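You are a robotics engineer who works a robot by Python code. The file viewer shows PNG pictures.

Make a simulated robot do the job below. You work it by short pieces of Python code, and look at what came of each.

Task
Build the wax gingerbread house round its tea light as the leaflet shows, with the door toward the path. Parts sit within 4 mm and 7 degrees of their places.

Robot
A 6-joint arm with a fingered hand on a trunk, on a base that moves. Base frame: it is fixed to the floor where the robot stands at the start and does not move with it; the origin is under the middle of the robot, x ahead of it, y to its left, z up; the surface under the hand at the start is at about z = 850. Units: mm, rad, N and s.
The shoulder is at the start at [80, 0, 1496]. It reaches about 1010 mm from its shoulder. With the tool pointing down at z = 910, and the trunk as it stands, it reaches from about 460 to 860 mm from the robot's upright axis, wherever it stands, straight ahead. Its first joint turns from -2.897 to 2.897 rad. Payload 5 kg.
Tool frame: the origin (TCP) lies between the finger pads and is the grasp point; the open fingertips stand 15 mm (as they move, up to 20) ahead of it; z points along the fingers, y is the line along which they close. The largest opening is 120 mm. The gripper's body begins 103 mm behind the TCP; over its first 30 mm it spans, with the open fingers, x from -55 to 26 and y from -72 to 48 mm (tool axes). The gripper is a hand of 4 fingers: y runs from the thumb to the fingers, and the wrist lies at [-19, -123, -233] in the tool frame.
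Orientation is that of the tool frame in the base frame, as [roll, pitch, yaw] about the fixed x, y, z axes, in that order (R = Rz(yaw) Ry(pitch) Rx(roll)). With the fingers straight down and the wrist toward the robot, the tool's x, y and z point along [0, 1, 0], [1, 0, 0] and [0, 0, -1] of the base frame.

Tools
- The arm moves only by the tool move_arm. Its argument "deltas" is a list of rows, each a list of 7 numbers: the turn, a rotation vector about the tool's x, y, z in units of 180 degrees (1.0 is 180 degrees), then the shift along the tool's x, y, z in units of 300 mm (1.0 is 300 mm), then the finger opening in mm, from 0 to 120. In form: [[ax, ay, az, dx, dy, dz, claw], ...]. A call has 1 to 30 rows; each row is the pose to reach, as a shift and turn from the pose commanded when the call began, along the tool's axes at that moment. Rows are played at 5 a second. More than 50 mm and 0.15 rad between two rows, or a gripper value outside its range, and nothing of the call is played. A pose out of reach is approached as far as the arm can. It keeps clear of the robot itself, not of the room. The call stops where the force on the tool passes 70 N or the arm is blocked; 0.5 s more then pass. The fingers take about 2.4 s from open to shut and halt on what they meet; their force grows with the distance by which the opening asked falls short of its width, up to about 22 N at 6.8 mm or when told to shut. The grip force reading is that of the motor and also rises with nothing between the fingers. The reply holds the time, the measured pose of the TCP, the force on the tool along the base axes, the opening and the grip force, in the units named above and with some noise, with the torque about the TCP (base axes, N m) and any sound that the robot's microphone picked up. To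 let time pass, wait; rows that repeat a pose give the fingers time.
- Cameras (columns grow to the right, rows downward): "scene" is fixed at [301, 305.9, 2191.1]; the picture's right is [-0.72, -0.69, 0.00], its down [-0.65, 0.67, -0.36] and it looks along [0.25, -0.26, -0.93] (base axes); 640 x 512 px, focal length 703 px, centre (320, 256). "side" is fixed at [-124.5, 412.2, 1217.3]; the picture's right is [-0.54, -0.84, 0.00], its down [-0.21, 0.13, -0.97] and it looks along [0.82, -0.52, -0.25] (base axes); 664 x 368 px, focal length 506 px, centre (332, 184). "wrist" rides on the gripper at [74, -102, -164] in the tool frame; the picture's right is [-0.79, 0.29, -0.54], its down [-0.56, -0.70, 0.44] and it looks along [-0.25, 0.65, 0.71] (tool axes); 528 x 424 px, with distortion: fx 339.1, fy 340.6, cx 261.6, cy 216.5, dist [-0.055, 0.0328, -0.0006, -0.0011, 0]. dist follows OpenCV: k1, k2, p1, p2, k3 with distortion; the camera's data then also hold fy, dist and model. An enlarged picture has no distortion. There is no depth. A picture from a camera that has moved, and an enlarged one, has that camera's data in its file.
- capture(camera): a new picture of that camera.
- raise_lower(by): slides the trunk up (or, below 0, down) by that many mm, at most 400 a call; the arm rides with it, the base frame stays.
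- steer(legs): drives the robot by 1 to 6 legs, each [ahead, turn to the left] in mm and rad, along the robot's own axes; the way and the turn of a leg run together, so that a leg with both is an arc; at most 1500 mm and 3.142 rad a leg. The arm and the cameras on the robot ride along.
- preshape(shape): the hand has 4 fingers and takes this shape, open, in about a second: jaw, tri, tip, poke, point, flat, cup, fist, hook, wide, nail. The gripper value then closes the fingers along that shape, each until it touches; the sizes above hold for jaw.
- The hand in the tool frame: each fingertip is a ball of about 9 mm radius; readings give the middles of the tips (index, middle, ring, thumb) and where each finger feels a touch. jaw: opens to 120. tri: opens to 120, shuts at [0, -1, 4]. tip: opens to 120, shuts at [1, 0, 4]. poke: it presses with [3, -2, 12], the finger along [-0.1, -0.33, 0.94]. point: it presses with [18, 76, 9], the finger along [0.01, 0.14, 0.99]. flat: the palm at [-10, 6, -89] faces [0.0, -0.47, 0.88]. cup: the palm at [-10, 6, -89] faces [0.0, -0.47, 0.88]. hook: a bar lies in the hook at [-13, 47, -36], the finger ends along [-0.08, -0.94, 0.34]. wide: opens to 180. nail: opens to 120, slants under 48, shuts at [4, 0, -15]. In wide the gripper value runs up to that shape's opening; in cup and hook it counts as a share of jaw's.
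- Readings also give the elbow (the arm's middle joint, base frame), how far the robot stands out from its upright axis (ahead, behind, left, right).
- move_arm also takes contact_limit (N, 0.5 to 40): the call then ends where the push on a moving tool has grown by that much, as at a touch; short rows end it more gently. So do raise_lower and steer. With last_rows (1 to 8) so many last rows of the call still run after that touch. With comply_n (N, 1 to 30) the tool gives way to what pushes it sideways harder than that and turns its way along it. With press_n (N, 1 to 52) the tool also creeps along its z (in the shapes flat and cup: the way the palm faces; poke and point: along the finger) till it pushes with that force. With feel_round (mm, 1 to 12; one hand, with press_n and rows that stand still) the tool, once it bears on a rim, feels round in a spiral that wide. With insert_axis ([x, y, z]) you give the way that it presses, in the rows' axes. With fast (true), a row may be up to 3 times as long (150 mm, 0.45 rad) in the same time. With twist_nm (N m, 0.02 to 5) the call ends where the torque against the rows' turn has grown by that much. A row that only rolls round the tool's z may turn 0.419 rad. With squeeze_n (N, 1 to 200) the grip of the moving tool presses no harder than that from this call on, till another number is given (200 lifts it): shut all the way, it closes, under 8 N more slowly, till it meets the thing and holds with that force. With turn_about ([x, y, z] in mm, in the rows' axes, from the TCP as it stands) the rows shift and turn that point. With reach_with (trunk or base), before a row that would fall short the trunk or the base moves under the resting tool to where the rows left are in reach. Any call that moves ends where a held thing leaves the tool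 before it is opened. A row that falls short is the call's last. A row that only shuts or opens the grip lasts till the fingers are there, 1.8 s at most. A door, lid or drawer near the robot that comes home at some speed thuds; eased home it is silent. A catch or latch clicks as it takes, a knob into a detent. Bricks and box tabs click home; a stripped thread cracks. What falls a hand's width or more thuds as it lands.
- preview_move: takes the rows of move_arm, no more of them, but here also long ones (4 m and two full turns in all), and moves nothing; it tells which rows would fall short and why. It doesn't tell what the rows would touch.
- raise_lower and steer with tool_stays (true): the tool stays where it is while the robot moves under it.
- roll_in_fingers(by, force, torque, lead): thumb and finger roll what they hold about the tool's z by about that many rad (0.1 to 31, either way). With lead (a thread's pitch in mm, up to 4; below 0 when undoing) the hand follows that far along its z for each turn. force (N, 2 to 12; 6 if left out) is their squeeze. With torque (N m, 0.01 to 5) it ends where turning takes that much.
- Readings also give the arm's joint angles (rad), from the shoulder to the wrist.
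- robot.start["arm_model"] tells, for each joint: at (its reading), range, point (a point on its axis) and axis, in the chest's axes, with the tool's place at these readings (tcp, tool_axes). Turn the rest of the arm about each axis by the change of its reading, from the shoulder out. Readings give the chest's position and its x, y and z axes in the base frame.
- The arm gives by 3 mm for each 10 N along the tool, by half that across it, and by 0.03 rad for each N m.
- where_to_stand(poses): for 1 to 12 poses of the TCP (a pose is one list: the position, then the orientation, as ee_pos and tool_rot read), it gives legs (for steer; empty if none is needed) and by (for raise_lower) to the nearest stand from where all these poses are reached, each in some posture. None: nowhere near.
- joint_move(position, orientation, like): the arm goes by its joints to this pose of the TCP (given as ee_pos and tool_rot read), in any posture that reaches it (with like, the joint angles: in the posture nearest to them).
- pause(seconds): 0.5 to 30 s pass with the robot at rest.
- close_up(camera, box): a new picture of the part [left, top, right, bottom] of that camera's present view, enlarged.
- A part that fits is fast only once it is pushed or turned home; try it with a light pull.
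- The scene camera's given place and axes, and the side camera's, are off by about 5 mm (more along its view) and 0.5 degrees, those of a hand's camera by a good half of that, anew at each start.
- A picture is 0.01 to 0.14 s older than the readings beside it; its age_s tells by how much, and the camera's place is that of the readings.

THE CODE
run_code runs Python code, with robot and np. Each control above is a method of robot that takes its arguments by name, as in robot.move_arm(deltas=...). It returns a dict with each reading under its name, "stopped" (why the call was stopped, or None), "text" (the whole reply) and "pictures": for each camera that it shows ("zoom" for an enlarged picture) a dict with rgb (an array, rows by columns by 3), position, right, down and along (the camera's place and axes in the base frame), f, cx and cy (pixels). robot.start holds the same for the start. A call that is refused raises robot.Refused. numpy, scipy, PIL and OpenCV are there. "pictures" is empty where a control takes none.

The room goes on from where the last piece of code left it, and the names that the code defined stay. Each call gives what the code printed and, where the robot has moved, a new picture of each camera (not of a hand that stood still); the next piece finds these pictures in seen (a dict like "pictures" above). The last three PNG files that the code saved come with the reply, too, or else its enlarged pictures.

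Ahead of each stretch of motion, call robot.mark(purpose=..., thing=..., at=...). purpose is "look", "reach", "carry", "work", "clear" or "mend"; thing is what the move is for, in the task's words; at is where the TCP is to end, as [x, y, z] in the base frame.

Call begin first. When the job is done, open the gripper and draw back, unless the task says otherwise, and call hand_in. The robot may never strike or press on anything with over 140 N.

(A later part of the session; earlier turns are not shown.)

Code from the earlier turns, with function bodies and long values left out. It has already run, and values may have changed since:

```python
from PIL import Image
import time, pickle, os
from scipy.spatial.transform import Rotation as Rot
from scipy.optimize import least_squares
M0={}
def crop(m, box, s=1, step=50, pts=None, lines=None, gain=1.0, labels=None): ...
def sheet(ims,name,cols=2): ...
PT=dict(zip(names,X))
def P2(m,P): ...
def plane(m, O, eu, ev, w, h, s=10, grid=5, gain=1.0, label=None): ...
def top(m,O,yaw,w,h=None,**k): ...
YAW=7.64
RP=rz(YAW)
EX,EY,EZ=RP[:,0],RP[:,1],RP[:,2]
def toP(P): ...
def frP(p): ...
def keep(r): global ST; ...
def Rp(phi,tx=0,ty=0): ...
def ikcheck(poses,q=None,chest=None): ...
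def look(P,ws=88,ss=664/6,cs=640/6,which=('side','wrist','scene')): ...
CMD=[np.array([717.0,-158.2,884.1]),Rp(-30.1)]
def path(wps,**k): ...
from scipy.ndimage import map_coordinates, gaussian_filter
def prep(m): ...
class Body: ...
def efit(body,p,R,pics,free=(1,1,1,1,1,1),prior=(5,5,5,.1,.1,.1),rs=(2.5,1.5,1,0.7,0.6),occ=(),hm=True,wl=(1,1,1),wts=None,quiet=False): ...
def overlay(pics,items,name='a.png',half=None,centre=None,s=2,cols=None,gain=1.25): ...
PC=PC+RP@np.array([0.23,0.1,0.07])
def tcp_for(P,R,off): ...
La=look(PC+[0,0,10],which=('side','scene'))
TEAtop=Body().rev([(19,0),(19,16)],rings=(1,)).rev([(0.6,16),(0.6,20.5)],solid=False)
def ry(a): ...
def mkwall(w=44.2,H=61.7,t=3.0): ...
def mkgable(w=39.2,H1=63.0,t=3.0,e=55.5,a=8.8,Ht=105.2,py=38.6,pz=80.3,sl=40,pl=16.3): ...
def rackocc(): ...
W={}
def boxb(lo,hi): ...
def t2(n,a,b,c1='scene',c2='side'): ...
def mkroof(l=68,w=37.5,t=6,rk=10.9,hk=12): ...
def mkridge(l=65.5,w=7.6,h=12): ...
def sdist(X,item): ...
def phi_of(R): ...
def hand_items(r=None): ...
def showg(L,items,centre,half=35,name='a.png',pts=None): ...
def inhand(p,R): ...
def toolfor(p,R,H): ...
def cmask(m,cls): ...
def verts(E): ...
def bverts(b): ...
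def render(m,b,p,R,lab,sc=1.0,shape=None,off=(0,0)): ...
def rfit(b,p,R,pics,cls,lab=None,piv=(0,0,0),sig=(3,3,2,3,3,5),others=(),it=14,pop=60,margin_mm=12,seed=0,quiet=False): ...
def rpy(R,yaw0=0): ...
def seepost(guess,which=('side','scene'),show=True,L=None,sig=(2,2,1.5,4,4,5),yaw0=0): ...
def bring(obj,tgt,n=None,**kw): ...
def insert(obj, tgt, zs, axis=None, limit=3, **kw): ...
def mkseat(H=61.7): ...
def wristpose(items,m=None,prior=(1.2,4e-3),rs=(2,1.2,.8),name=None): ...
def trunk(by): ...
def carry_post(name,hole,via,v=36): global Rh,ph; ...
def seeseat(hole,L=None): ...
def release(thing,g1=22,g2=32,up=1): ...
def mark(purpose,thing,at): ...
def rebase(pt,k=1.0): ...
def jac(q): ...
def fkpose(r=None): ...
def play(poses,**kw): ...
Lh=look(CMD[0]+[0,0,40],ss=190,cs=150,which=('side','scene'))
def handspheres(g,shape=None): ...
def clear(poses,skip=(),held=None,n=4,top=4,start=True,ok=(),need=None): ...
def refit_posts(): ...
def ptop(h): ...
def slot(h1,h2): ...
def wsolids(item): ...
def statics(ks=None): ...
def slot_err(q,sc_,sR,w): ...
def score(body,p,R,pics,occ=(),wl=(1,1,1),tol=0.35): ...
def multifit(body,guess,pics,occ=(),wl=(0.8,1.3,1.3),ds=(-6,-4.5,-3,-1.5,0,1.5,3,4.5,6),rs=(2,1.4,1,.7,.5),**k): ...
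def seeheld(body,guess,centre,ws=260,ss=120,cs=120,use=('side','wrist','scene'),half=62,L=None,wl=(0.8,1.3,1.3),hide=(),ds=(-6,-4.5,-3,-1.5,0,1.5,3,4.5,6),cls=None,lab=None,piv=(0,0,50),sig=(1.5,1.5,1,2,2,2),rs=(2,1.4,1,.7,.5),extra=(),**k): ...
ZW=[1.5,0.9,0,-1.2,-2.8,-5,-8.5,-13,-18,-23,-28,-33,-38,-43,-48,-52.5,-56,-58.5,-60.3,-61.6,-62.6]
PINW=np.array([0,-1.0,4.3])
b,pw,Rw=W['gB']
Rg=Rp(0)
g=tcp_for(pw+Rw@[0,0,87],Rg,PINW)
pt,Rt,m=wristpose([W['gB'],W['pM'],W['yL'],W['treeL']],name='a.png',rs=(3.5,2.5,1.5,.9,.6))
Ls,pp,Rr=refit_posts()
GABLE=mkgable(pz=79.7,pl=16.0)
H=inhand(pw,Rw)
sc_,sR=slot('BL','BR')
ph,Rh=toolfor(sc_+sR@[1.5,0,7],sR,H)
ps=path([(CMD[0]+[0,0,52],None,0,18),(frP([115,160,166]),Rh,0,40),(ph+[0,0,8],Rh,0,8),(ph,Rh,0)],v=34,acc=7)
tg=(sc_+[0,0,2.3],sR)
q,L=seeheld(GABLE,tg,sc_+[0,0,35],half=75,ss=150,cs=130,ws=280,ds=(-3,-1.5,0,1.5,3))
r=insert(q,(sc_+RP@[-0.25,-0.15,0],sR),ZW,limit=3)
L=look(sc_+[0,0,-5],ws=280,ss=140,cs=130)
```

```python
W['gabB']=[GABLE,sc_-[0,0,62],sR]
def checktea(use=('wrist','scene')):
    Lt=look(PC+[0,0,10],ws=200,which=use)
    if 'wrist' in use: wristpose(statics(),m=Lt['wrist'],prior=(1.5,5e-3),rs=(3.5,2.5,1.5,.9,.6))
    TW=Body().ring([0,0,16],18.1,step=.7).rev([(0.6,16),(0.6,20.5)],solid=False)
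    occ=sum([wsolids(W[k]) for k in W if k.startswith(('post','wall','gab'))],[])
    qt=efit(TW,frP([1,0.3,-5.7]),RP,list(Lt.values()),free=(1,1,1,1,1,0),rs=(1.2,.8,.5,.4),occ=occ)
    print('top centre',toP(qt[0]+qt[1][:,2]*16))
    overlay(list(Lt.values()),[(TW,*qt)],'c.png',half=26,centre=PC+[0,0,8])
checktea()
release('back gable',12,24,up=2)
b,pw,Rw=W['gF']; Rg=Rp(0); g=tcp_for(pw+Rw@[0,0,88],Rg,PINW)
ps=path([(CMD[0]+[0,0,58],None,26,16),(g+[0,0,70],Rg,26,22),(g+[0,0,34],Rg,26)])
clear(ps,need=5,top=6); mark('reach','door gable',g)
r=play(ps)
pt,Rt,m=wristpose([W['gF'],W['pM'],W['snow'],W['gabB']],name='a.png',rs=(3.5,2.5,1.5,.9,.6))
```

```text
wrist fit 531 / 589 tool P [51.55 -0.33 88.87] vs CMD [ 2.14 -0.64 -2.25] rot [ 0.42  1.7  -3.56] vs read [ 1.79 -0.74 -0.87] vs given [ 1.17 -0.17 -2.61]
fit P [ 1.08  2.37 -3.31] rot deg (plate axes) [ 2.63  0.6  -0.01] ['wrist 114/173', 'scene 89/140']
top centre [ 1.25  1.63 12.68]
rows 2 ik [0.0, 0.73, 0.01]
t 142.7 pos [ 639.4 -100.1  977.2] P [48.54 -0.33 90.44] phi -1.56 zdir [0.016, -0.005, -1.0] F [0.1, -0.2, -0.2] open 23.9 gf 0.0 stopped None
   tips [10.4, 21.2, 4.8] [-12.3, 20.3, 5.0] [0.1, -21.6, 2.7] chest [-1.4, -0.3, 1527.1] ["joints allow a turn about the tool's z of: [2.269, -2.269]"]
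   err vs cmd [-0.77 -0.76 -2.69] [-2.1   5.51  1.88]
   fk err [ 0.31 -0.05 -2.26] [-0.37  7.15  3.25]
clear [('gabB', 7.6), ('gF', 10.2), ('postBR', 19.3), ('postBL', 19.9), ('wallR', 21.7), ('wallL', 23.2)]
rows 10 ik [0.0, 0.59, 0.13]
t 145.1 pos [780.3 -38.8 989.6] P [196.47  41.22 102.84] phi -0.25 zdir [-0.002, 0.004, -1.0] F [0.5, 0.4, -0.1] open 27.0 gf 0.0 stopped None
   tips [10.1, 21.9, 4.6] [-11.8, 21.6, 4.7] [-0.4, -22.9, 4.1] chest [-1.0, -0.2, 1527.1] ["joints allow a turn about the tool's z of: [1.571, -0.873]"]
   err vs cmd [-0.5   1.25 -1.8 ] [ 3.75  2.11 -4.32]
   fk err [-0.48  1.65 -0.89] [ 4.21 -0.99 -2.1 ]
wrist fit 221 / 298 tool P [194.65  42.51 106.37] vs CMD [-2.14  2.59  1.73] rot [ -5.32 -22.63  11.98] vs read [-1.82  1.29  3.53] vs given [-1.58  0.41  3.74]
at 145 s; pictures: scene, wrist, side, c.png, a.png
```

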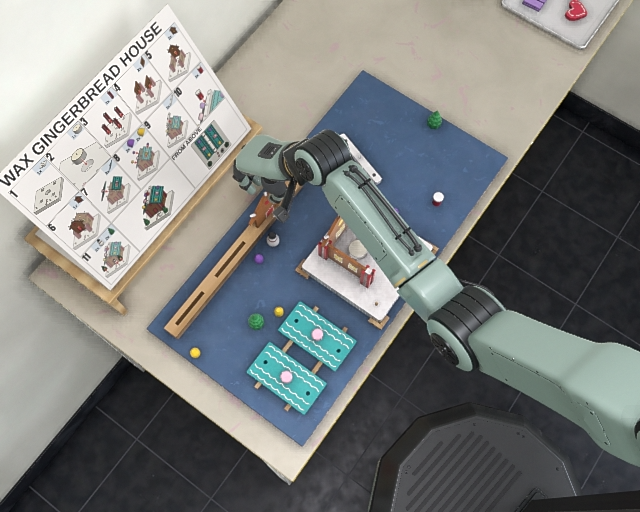

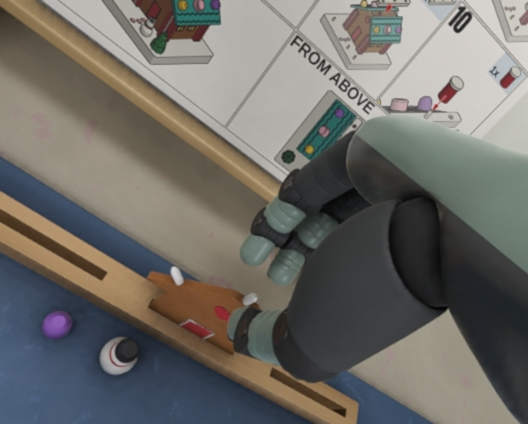

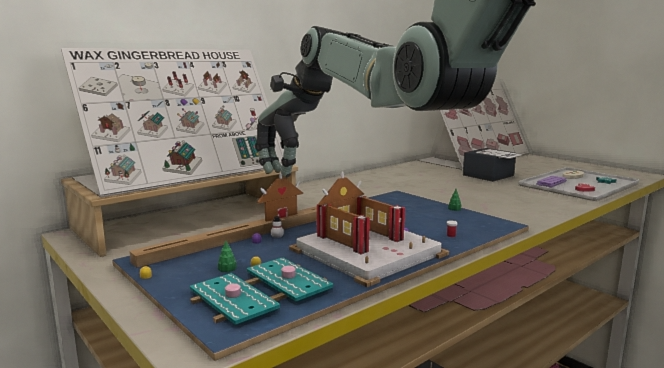

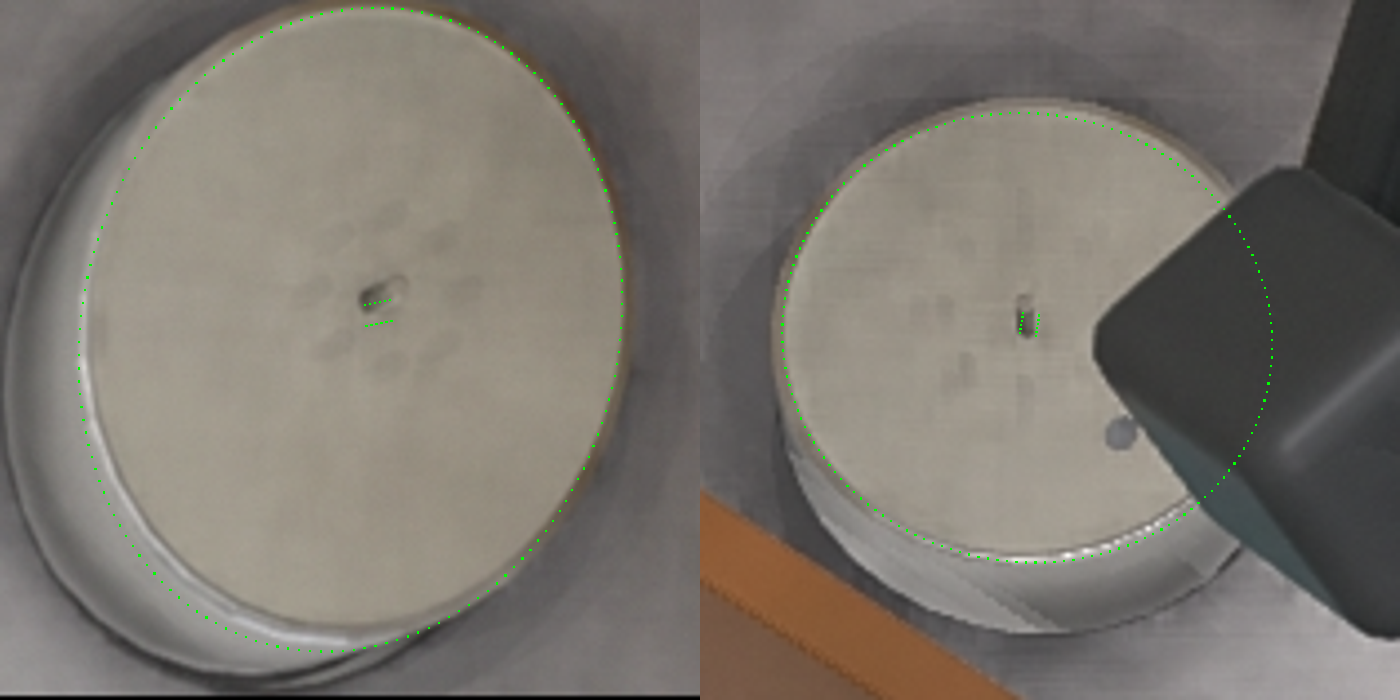

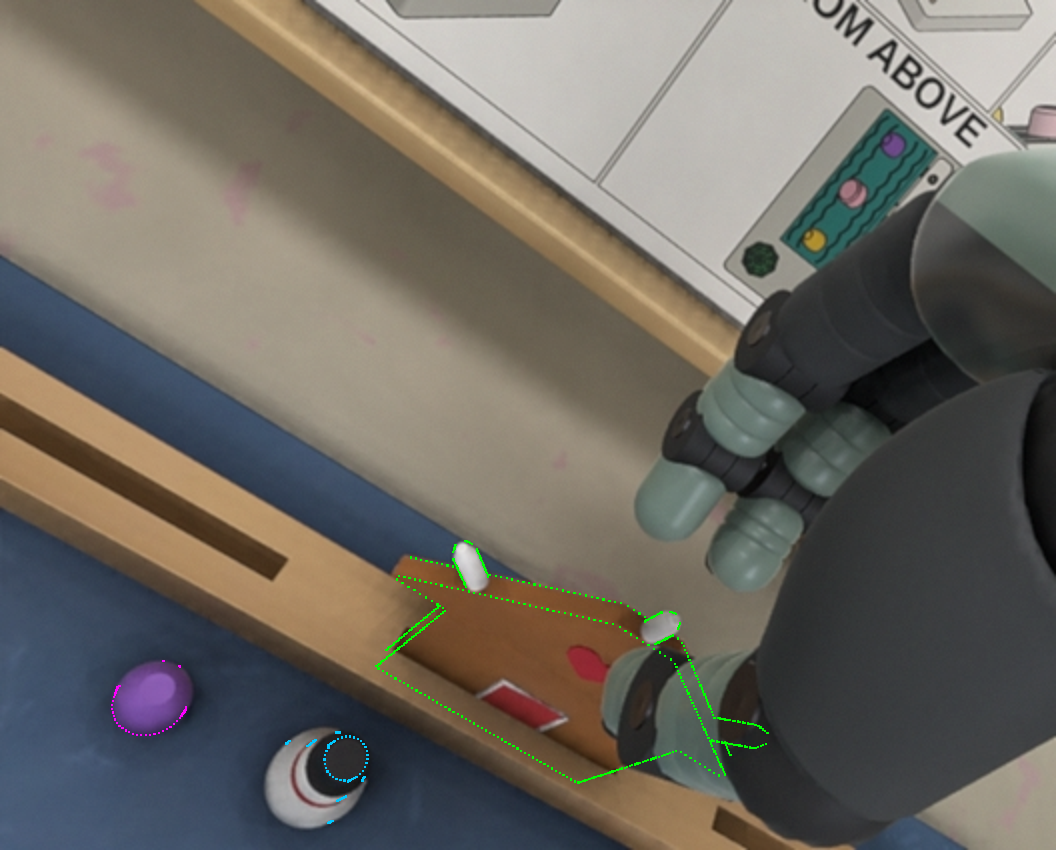

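```python
import glob, json
fs=sorted(glob.glob('*zoom*.png'),key=os.path.getmtime); print(len(fs),fs[-3:])
im=Image.open(fs[-1]); print(im.info)
```

```text
0 []
Traceback (most recent call last):
  File "code84", line 4, in <module>
    im=Image.open(fs[-1]); print(im.info)
                  ~~^^^^
IndexError: list index out of range
at 145 s; pictures: none, as the robot has not moved
```

```python
Lt=look(PC+[0,0,10],which=('scene','side'))
ims=[top(m,frP([0,0,10.2]),YAW,50,s=10,label=n,gain=1.2) for n,m in [('t19 thumb on it',La['scene']),('t86',Lh['scene']),('t128',Ls['scene']),('t141',L['scene']),('now',Lt['scene'])]]
ims.append(plane(Lt['side'],frP([0,0,5]),np.cross(M0['side']['R'][:,2],EZ)/np.linalg.norm(np.cross(M0['side']['R'][:,2],EZ)),EZ,50,50,s=10,gain=1.5))
sheet(ims,'a.png',3)
```

```text
at 145 s; pictures: a.png
```

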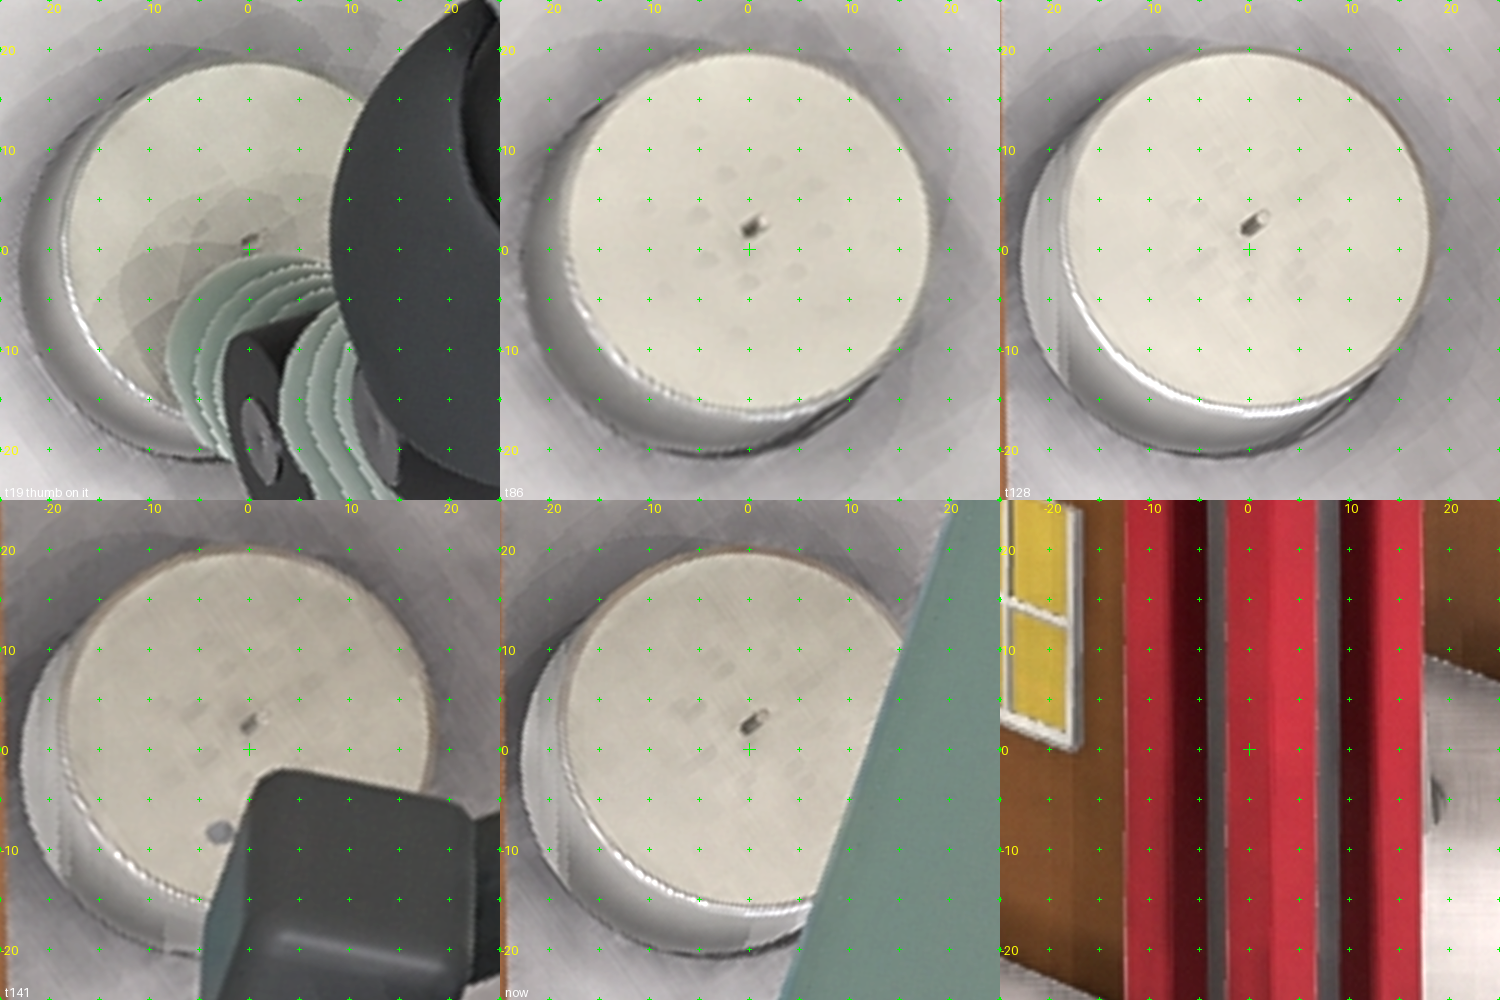

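```python
def discfit(m,z=10.2,r0=18.05,c0=(1.8,0),verbose=True,name=''):
    lab=prep(m); a=np.linspace(0,2*np.pi,180,endpoint=False); rr=np.arange(15.5,21,0.05)
    P=np.stack([c0[0]+rr[None]*np.cos(a)[:,None],c0[1]+rr[None]*np.sin(a)[:,None],np.full((len(a),len(rr)),z)],-1)@RP.T+PC
    u=P2(m,P)-0.5; Lc,A_,B_=[map_coordinates(lab[...,k],[u[...,1],u[...,0]],order=1) for k in range(3)]
    ref=np.median(np.c_[Lc[:,:15].mean(1),A_[:,:15].mean(1),B_[:,:15].mean(1)],0)
    ok=(np.abs(Lc[:,:15].mean(1)-ref[0])<7)&(np.abs(B_[:,:15].mean(1)-ref[2])<3)
    g=-(gaussian_filter(Lc,(0,2),order=(0,1)))
    pts=[]
    for i in np.where(ok)[0]:
        pk=[j for j in range(8,len(rr)-2) if g[i,j]>=g[i,j-1] and g[i,j]>g[i,j+1] and g[i,j]>0.25]
        if pk: pts.append(P[i,pk[0]])
    pts=np.array(pts); C=m['C']
    def res(y):
        n=RP@np.array([np.sin(y[2]),np.sin(y[3]),1]); n/=np.linalg.norm(n); c=frP([y[0],y[1],z-0.03*abs(np.degrees(y[2]))])
        d=pts-C; X=C+d*(((c-C)@n)/(d@n))[:,None]; return np.r_[np.linalg.norm(X-c,axis=1)-y[4],y[3]/0.01]
    s=least_squares(res,[c0[0],c0[1],0.02,0,r0],loss='cauchy',f_scale=0.08)
    if verbose: print(name,'n',len(pts),'centre',s.x[:2],'tilt back %.1f side %.1f'%tuple(np.degrees(s.x[2:4])),'r %.2f'%s.x[4],'rms %.2f'%np.median(np.abs(s.fun)))
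    return s.x
for n,m in [('t19',La['scene']),('t86',Lh['scene']),('t128',Ls['scene']),('t141',L['scene']),('now',Lt['scene'])]: discfit(m,name=n,c0=(0.7,0) if n=='t19' else (1.8,0))
PCs=PC.copy(); PC=PT['tea']-[0,0,10.2]; discfit(M0['scene'],name='on the mat',c0=(0,0)); PC=PCs
```

```text
t19 n 27 centre [0.38 0.54] tilt back -2.8 side 0.0 r 18.21 rms 0.08
t86 n 180 centre [1.98 0.1 ] tilt back 5.5 side 0.0 r 18.09 rms 0.08
t128 n 180 centre [2.25 0.06] tilt back 7.1 side 0.0 r 18.02 rms 0.04
t141 n 127 centre [1.81 0.29] tilt back -1.7 side 0.0 r 18.25 rms 0.14
now n 93 centre [2.21 0.04] tilt back 7.3 side 0.0 r 18.11 rms 0.05
on the mat n 180 centre [ 0.39 -0.55] tilt back 0.9 side 0.0 r 18.00 rms 0.05
at 145 s; pictures: none, as the robot has not moved
```

```python
def wick(m,c=(1.9,0),name=''):
    im=np.asarray(top(m,frP([c[0],c[1],10.2]),YAW,6,s=20,grid=0)).astype(float).mean(2)
    bg=np.median(im); d=np.clip(bg-im-0.35*(bg-im.min()),0,None)
    yy,xx=np.mgrid[:120,:120]; u=((xx+.5)*d).sum()/d.sum()/20-3; v=3-((yy+.5)*d).sum()/d.sum()/20
    print(name,'wick x %.2f y %.2f'%(c[0]+v,c[1]-u)); return c[0]+v,c[1]-u
def dots(m):
    B=Body()
    for n in ('dot0','dot1','dot2'): B.ring(toP(PT[n])*[1,1,0]+[0,0,0.45],5.85,step=.4)
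    p,_=efit(B,PC,RP,[m],free=(1,1,0,0,0,0),rs=(1,.6),quiet=True); return toP(p)[:2]
for n,m in [('t19',La['scene']),('t86',Lh['scene']),('t128',Ls['scene']),('t141',L['scene']),('now',Lt['scene'])]:
    wick(m,(1.2,0) if n=='t19' else (2,0),n); print('     plate shift',dots(m))
print(dots(M0['scene']))
for i in range(3):
    m=look(PC+[0,0,10],which=('scene',))['scene']; wick(m,(2,0),'again')
```

```text
t19 wick x -0.02 y -0.52
     plate shift [ 0.2  -0.05]
t86 wick x 2.04 y -0.09
     plate shift [ 0.48 -0.37]
t128 wick x 2.35 y 0.00
     plate shift [ 0.57 -0.41]
t141 wick x 2.52 y 0.13
     plate shift [ 0.52 -0.4 ]
now wick x 2.47 y 0.06
     plate shift [-0. -0.]
[ 0.06 -0.02]
again wick x 2.47 y 0.06
again wick x 2.47 y 0.05
again wick x 2.46 y 0.06
at 145 s; pictures: 407_zoom.png, 408_zoom.png, 409_zoom.png
```

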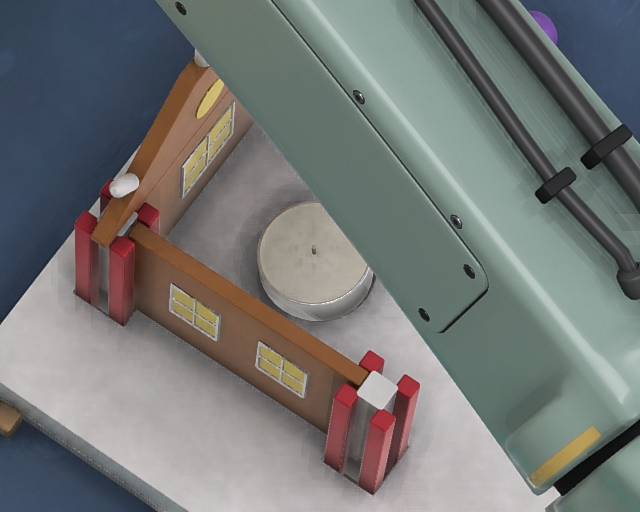

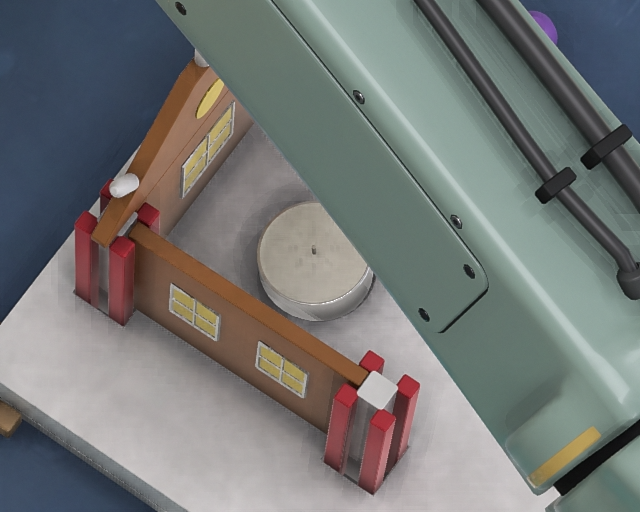

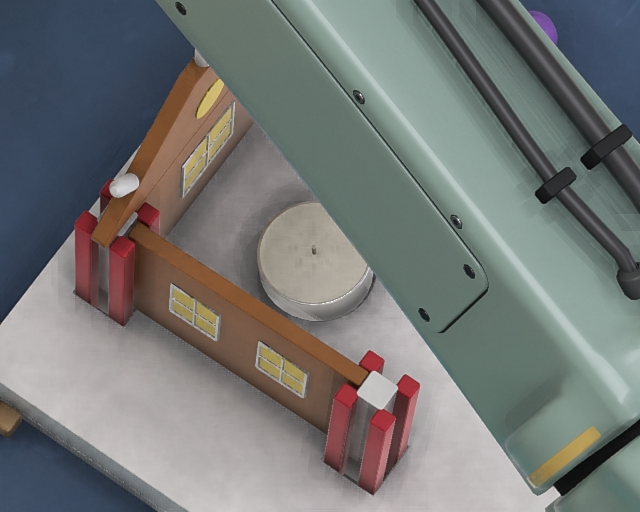

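```python
CMD[0]=CMD[0]+RP@np.array([0.2,1.2,-1.0])
ps=path([(g+[0,0,16],Rg,23),(g,Rg,18)],v=16,acc=6)
t0=ST['time_s']
r=play(ps+[(g,Rg,0),(g,Rg,0)],squeeze_n=10)
assert r['grasp_force']>5 and 'touch' in r
H=inhand(pw,Rw); W.pop('gF')
sc_,sR=slot('FL','FR'); print(toP(sc_),phi_of(sR))
ph,Rh=toolfor(sc_+sR@[0.5,0,7],sR,H)
# the back gable is in the way: pass beside it, over the left wall
ps=path([(CMD[0]+[0,0,56],None,0,18),(frP([130,118,162]),Rh,0,30),(frP([-5,118,168]),Rh,0,32),(ph+RP@[0,25,6],Rh,0,18),(ph,Rh,0)],v=36,acc=8)
clear(ps,held=(GABLE,*H,4),top=6)
ps2=path([(np.r_[CMD[0][:2],PC[2]+190],None,0,45),(frP([95,25,226]),Rh,0,30),(frP([5,5,226]),Rh,0,30),(ph+[0,0,25],Rh,0,18),(ph,Rh,0)],v=36,acc=8)
clear(ps2,held=(GABLE,*H,4),top=6); print(len(ps),len(ps2),ikcheck(ps)[:3],ikcheck(ps2)[:3])
```

```text
rows 8 ik [0.0, 0.89, 0.03]
t 148.3 pos [781.  -41.5 955.9] P [196.8   38.45  69.14] phi -0.25 zdir [-0.002, 0.004, -1.0] F [0.0, 0.4, 0.0] open 2.9 gf 10.2 stopped None
   tips [11.2, 7.9, 5.2] [-11.6, 9.2, 4.3] [-0.1, -12.3, 3.1] chest [-1.2, -0.2, 1527.1] ['mean force: [0.2, 0.2, 0.29]', 'touch: [[11.0, 2.7, 5.3], [-12.4, 2.6, 3.2], -, [-0.4, -3.9, 2.8]]', "joints allow a turn about the tool's z of: [1.571, -0.873]"]
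   err vs cmd [ 0.2  -1.45 -1.5 ] [ 3.75  2.11 -4.32]
   fk err [-0.6  -0.84 -1.5 ] [ 4.13 -0.32 -2.34]
[-49.62  -0.1   62.  ] 0.05353333369264446
clear [('held-rack', -11.0), ('held-mat', 1.3), ('held-postFR', 6.8), ('held-postFL', 6.9), ('held-wallR', 7.3), ('held-wallL', 7.3)]
clear [('held-rack', -10.9), ('held-mat', 1.3), ('held-postFR', 6.8), ('held-postFL', 6.9), ('held-wallR', 7.3), ('held-wallL', 7.3)]
17 17 (np.float64(0.0), np.float64(0.41), np.float64(0.14)) (np.float64(0.0), np.float64(0.3), np.float64(0.14))
at 148 s; pictures: scene, wrist, side
```

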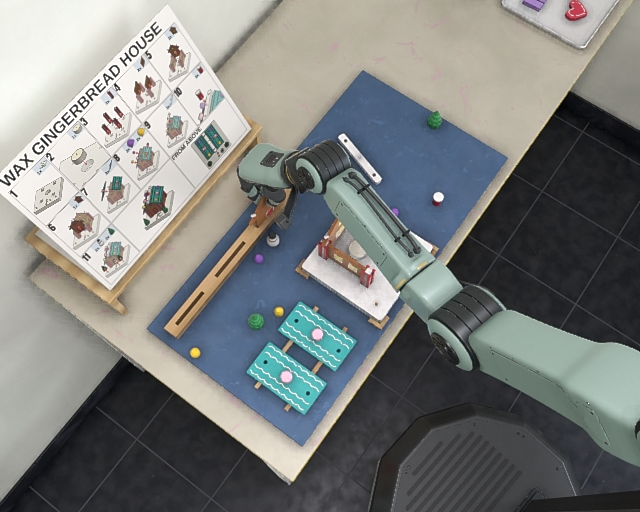

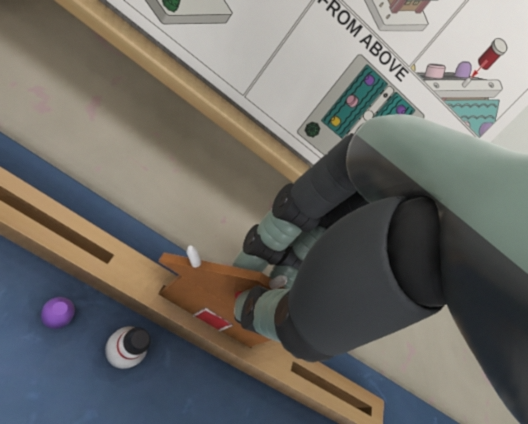

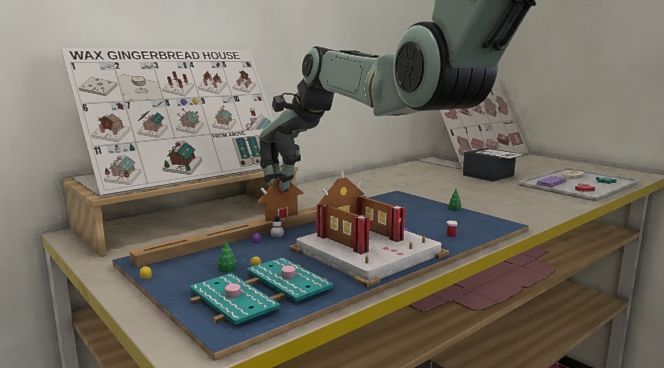

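```python
clear(ps2,held=(GABLE,*H,4),top=10,n=12,need=6,ok=('held-rack','held-mat'))
mark('carry','door gable',ph-[0,0,69])
r=play(ps2)
q,L=seeheld(GABLE,(sc_+[0,0,7],sR),sc_+[0,0,35],half=75,ss=150,cs=130,ws=280); slot_err(q,sc_,sR,39.2)
```

```text
clear [('held-rack', -11.1), ('held-mat', 0.6), ('held-postFR', 6.8), ('held-postFL', 6.9), ('held-wallR', 7.3), ('held-wallL', 7.3), ('held-gabB', 15.9), ('held-snow', 24.6), ('stand', 36.0), ('snow', 39.0)]
rows 17 ik [0.0, 0.3, 0.14]
t 152.1 pos [ 543.8 -116.9 1046.5] P [-48.46  -3.96 159.74] phi -0.19 zdir [-0.006, 0.0, -1.0] F [1.1, -0.5, -0.7] open 2.8 gf 10.4 stopped None
   tips [11.2, 7.9, 5.2] [-11.6, 9.2, 4.3] [-0.1, -12.3, 3.1] chest [-1.3, -0.3, 1527.1] ['touch: [[10.7, 2.4, 5.4], [-12.0, 1.7, 4.4], -, [-0.2, -4.1, 3.5]]', "joints allow a turn about the tool's z of: [1.571, -1.047]"]
   err vs cmd [ 0.16 -3.88 -1.55] [ 1.75 -1.36 -3.1 ]
   fk err [-0.49 -2.13 -1.44] [ 0.72  0.57 -3.95]
wrist fit 1180 / 1496 tool P [-47.92  -2.52 160.39] vs CMD [ 0.17 -2.43 -0.9 ] rot [ 0.94  0.09 -1.41] vs read [0.54 1.44 0.65] vs given [ 0.3  -0.09  1.48]
  start 0 score [100.  64.  74.] P [-49.41  -1.06  68.68]
  start -1.5 score [83. 59. 95.] P [-49.98   1.32  67.58]
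  start 4.5 score [84. 81. 56.] P [-47.71  -4.27  67.85]
bottom corners (across, along, up): [-1.08 -0.98  7.19] [ 1.5  -0.94  6.18] rot [0.73 0.26 1.89]
at 152 s; pictures: scene, wrist, side, a.png
```

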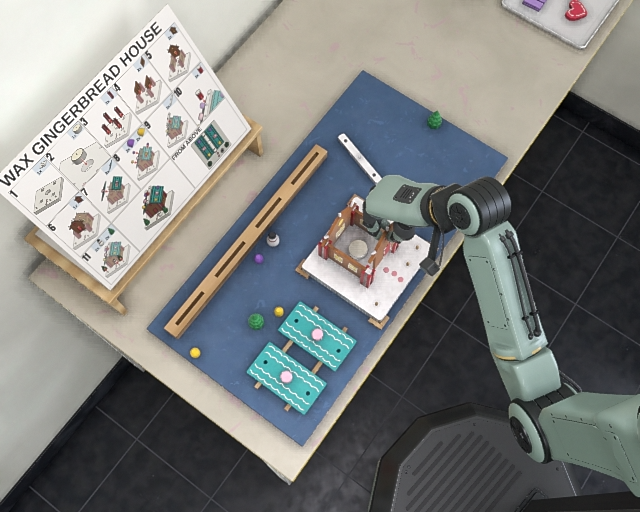

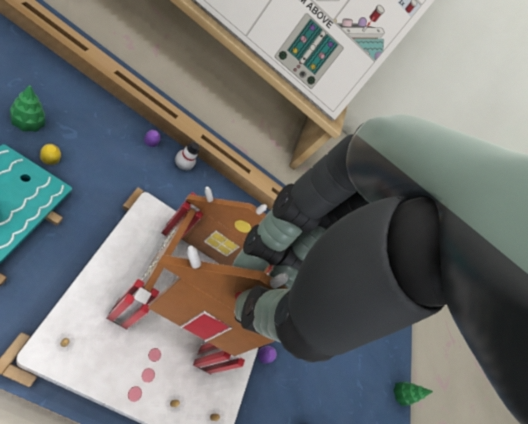

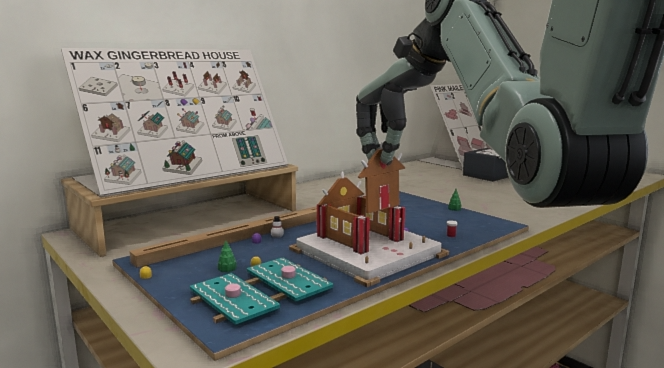

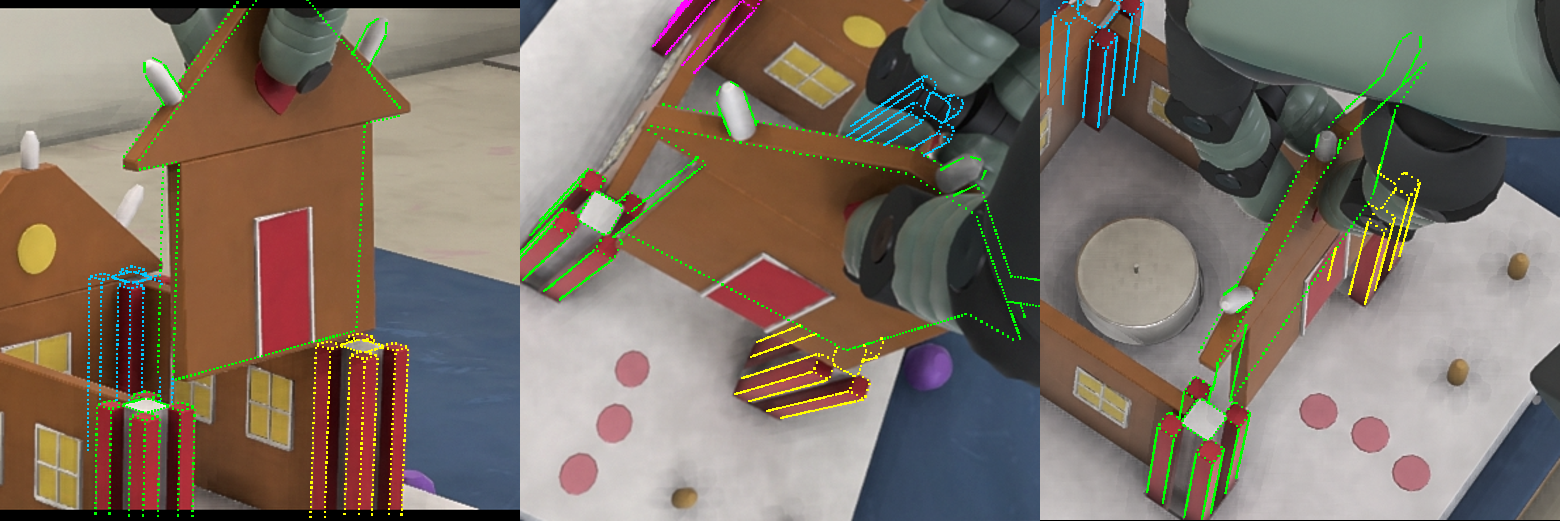

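```python
def randfit(body,guess,pics,piv,sig=(1.5,1.5,1,3,3,2),n=40,occ=(),wl=(0.8,1.3,1.3),rs=(3,2,1.4,1,.7,.5),seed=0,rounds=2,**k):
    rng=np.random.default_rng(seed); res=[]; piv=np.array(piv,float); sig=np.array(sig,float)
    for rd in range(rounds):
        p,R=guess if not res else res[0][2]
        for i in range(n if rd==0 else n//3):
            z=rng.normal(size=6)*sig*(0 if i==0 else (1 if rd==0 else 0.5)); dR=R@Rot.from_rotvec(np.radians(z[3:])).as_matrix()@R.T
            q=efit(body,p+R@piv+RP@z[:3]-dR@R@piv,dR@R,pics,rs=rs,wl=wl,occ=occ,quiet=True,**k); sc=score(body,*q,pics,occ,wl); res.append((sc.sum(),sc,q))
        res.sort(key=lambda a:-a[0])
    for t,sc,q in [res[i] for i in (0,1,2,len(res)//4)]: print('  score',np.round(sc),'P',toP(q[0]))
    return res[0][2]
pics=list(L.values()); occ=sum([wsolids(W[k]) for k in W if k.startswith(('post','wall','gab'))],[])
t=time.time()
q=randfit(GABLE,(sc_+RP@[-5,-2,7],sR@ry(3.5)),pics,(0,0,88),occ=occ,n=24); slot_err(q,sc_,sR,39.2); print(time.time()-t)
overlay(pics,[(GABLE,*q)]+[W['postFL'],W['postFR']],half=75,centre=sc_+[0,0,35])
```

```text
score [216. 171. 164.] P [-55.18  -1.71  69.63]
  score [215. 174. 160.] P [-55.17  -1.64  69.61]
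  score [215. 174. 160.] P [-55.17  -1.64  69.61]
  score [215. 174. 160.] P [-55.17  -1.64  69.61]
bottom corners (across, along, up): [-5.91 -1.61  7.62] [-5.22 -1.6   7.64] rot [-0.03  3.43  0.51]
26.79447650909424
at 152 s; pictures: a.png
```

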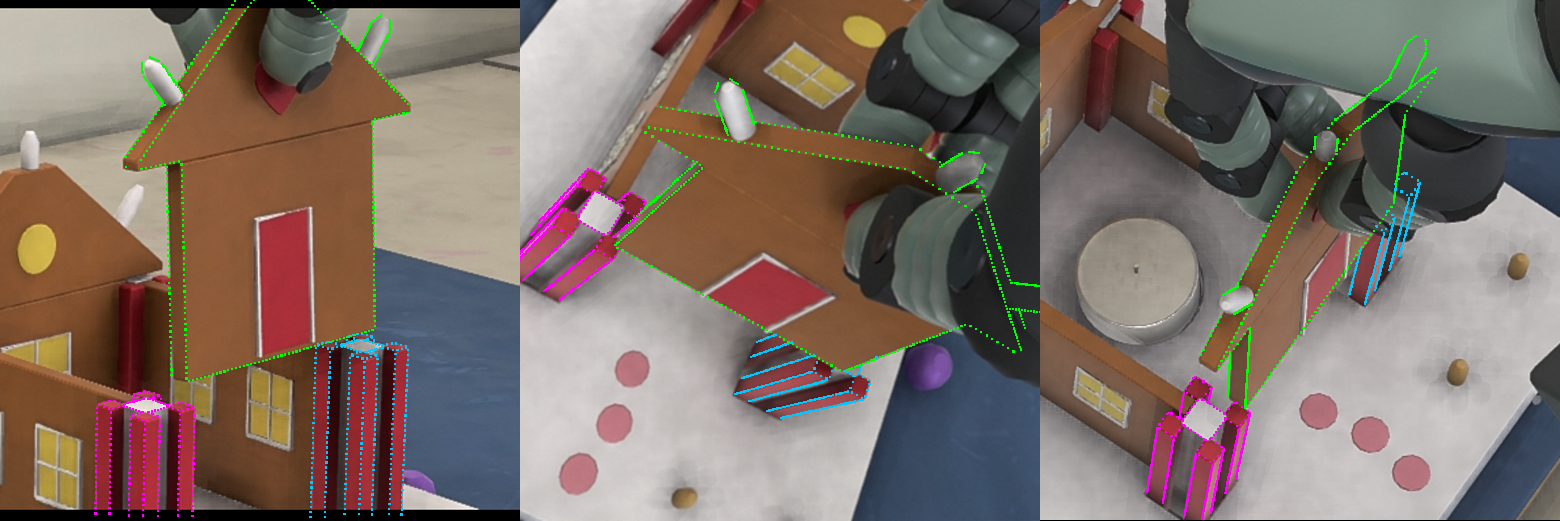

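```python
import inspect
tg=(sc_+[0,0,2.3],sR)
mark('carry','door gable',toolfor(*tg,inhand(*q))[0]-[0,0,64])
r=bring(q,tg,n=4)
q,L=seeheld(GABLE,tg,sc_+[0,0,35],half=75,ss=150,cs=130,ws=280,ds=(-3,-1.5,0,1.5,3)); slot_err(q,sc_,sR,39.2)
```

```text
rows 4 ik [0.0, 0.43, 0.03]
t 153.1 pos [ 542.9 -112.7 1043.3] P [-48.78   0.32 156.54] phi -0.61 zdir [0.047, 0.005, -0.999] F [0.8, -0.2, -0.8] open 2.7 gf 10.3 stopped None
   tips [11.2, 7.9, 5.2] [-11.6, 9.2, 4.3] [-0.1, -12.3, 3.1] chest [-1.5, -0.1, 1527.1] ['touch: [[10.7, 1.9, 5.6], [-12.4, 1.7, 3.7], -, [0.0, -4.0, 2.9]]', "joints allow a turn about the tool's z of: [1.745, -1.047]"]
   err vs cmd [-0.61 -1.2   0.31] [ 4.87  6.78 -1.19]
   fk err [-0.42 -1.13 -0.19] [ 3.38  5.61 -0.73]
wrist fit 1223 / 1508 tool P [-47.41  -0.39 156.14] vs CMD [ 0.6  -1.81 -0.09] rot [ 3.88  7.54 -0.67] vs read [ 1.36 -0.71 -0.4 ] vs given [ 0.94 -0.82  1.44]
  start -3 score [229. 171. 169.] P [-50.58   1.14  65.19]
  start -1.5 score [229. 171. 169.] P [-50.58   1.14  65.19]
  start 3 score [229. 171. 169.] P [-50.58   1.14  65.19]
bottom corners (across, along, up): [-1.3   1.24  3.56] [-0.61  1.25  2.83] rot [0.53 0.81 0.51]
at 153 s; pictures: scene, wrist, side, a.png
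```

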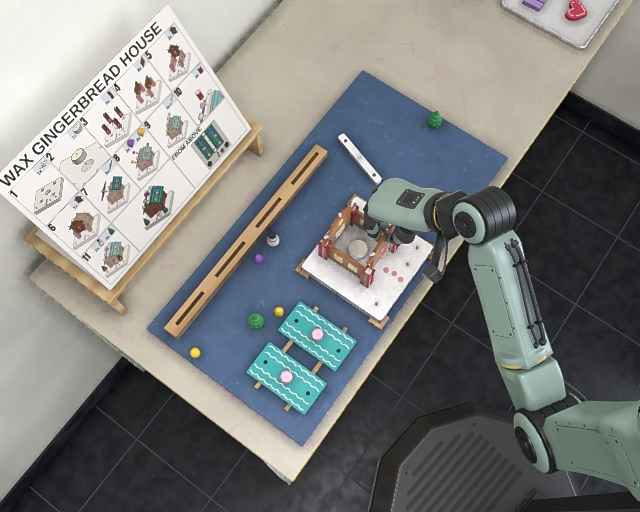

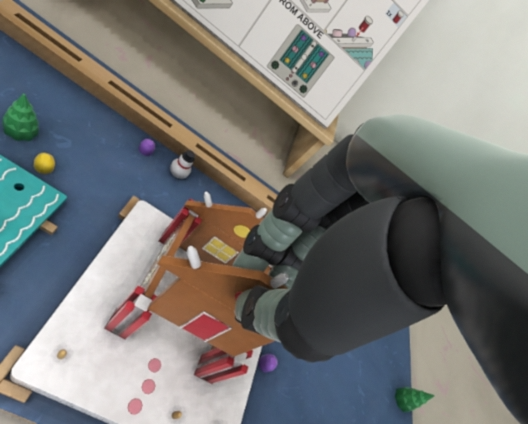

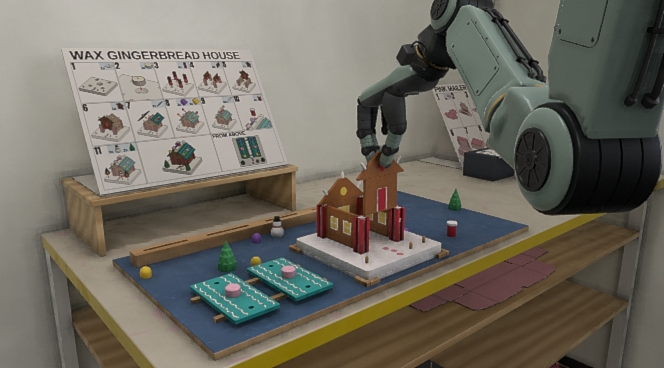

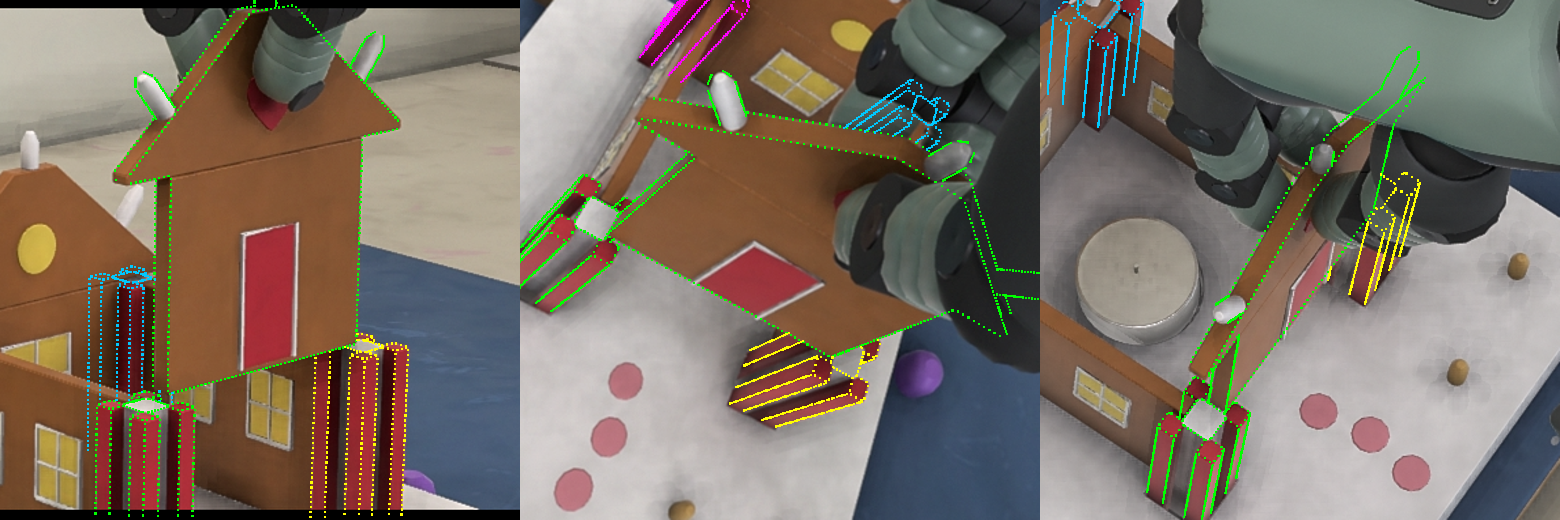

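```python
r=insert(q,(sc_+RP@[-0.15,-0.15,0],sR),ZW,limit=3)
print(r['stopped'], r['force'])
```

```text
rows 21 ik [0.0, 0.47, 0.04]
t 157.6 pos [ 541.7 -113.8  977.6] P [-50.12  -0.61  90.84] phi -1.02 zdir [0.066, -0.008, -0.998] F [0.4, -0.7, 1.8] open 2.7 gf 9.9 stopped None
   tips [11.2, 7.9, 5.2] [-11.6, 9.2, 4.3] [-0.1, -12.3, 3.1] chest [-1.5, -0.3, 1527.1] ['touch: [[11.4, 2.0, 4.5], [-12.6, 1.6, 3.2], -, [0.1, -4.2, 3.2]]', "joints allow a turn about the tool's z of: [2.094, -1.396]"]
   err vs cmd [-1.41 -1.66  0.38] [ 2.64  0.71 -0.3 ]
   fk err [-1.23 -2.08  0.19] [-0.64 -0.96 -2.94]
None [0.4, -0.7, 1.8]
at 158 s; pictures: scene, wrist, side
```

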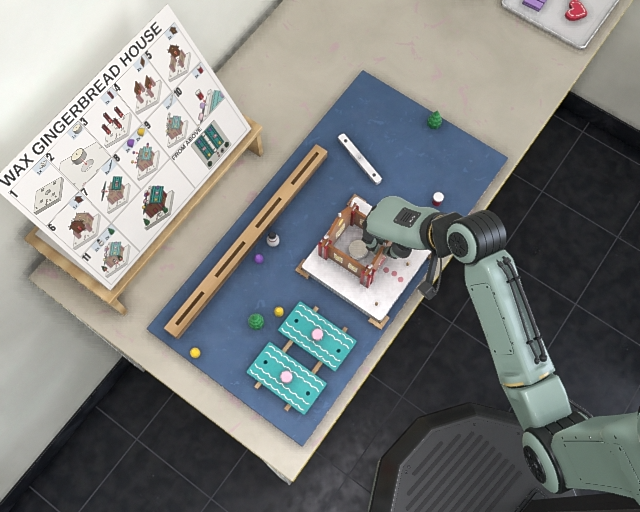

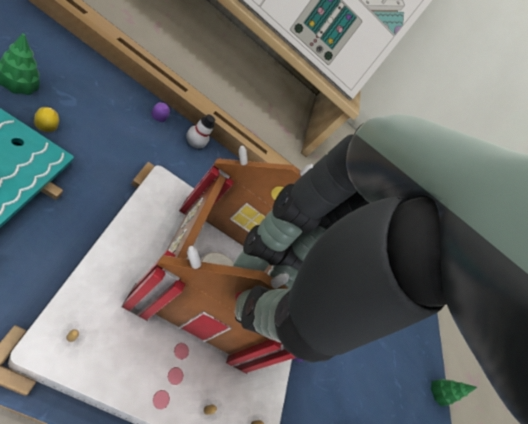

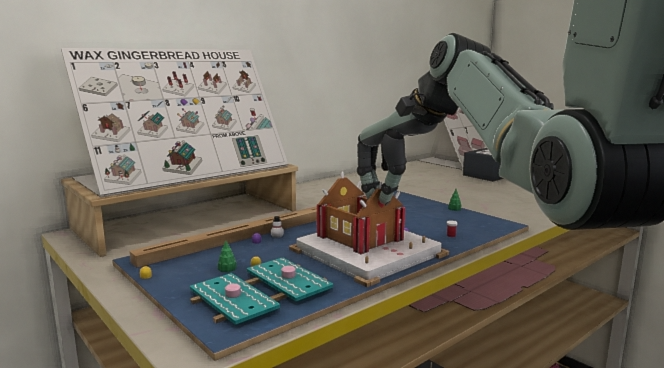

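```python
q,L=seeheld(GABLE,(sc_-[0,0,62],sR),sc_+[0,0,-8],half=75,ss=150,cs=130,ws=280,ds=(-3,-1.5,0,1.5,3))
print(np.degrees(Rot.from_matrix(RP.T@q[1]).as_rotvec()))
```

```text
wrist fit 766 / 880 tool P [-48.59  -0.82  90.6 ] vs CMD [-0.1  -1.67  0.15] rot [-4.21 -5.23 -0.7 ] vs read [ 1.53 -0.22 -0.24] vs given [0.86 0.83 0.37]
  start 3 score [165.  76. 107.] P [-50.01  -0.07   0.62]
  start -3 score [165.  76. 107.] P [-50.01  -0.07   0.62]
  start 0 score [165.  76. 106.] P [-50.01  -0.06   0.62]
[ 0.06 -0.2   0.51]
at 158 s; pictures: a.png
```

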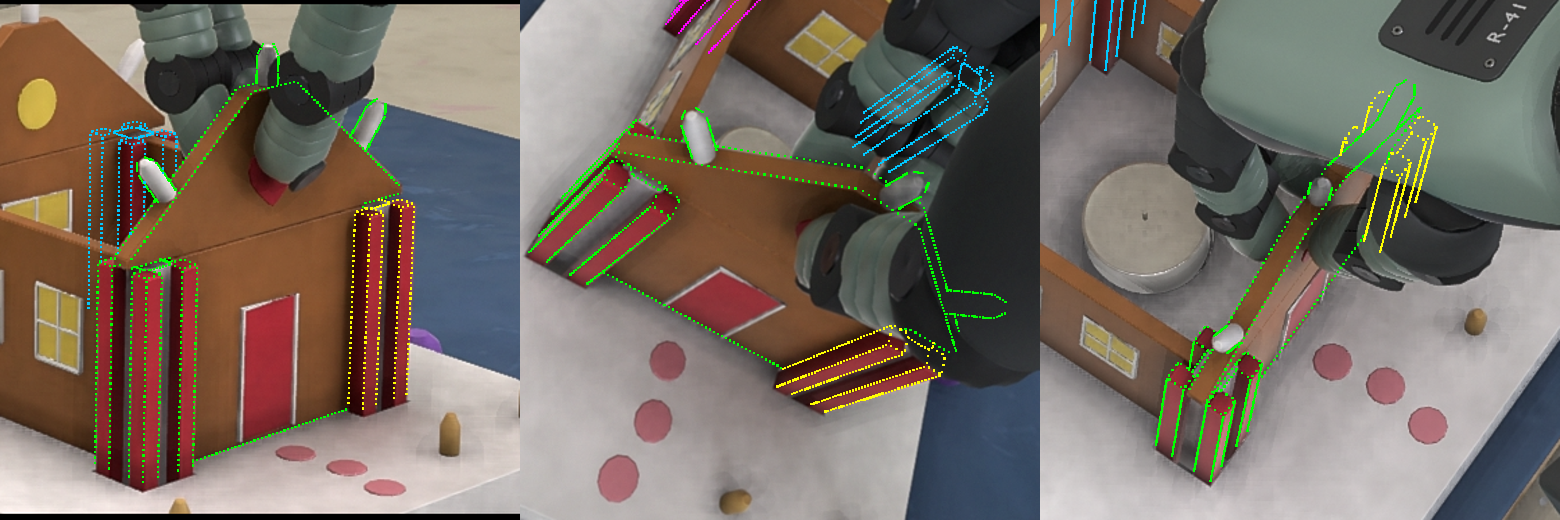

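```python
W['gabF']=[GABLE,q[0]-[0,0,0.5],q[1]]
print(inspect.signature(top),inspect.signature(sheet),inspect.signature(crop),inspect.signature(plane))
print(M0.keys())
mT=look(PC+[0,0,10],which=('scene',))['scene']
wick(mT,(2,0)); discfit(mT)
ims=[]
for m in [M0['scene'],M0['side'],mT]:
    u=P2(m,PC); k=m['f']/np.linalg.norm(PC-m['C']); box=[int(u[0]-40*k),int(u[1]-32*k),int(u[0]+40*k),int(u[1]+32*k)]
    ims.append(crop(m,box,640/(box[2]-box[0]),0,gain=1))
sheet(ims,'a.png',3)
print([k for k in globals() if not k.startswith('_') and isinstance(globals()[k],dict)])
```

```text
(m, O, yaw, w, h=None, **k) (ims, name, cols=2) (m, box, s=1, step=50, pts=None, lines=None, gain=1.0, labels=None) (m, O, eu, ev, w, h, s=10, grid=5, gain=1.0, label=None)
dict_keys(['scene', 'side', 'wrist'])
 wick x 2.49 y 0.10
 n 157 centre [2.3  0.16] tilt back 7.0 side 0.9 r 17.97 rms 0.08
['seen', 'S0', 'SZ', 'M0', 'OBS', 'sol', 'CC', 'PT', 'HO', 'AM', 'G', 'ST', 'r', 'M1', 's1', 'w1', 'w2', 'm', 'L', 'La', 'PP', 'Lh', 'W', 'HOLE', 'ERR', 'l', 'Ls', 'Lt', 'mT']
at 158 s; pictures: a.png
```

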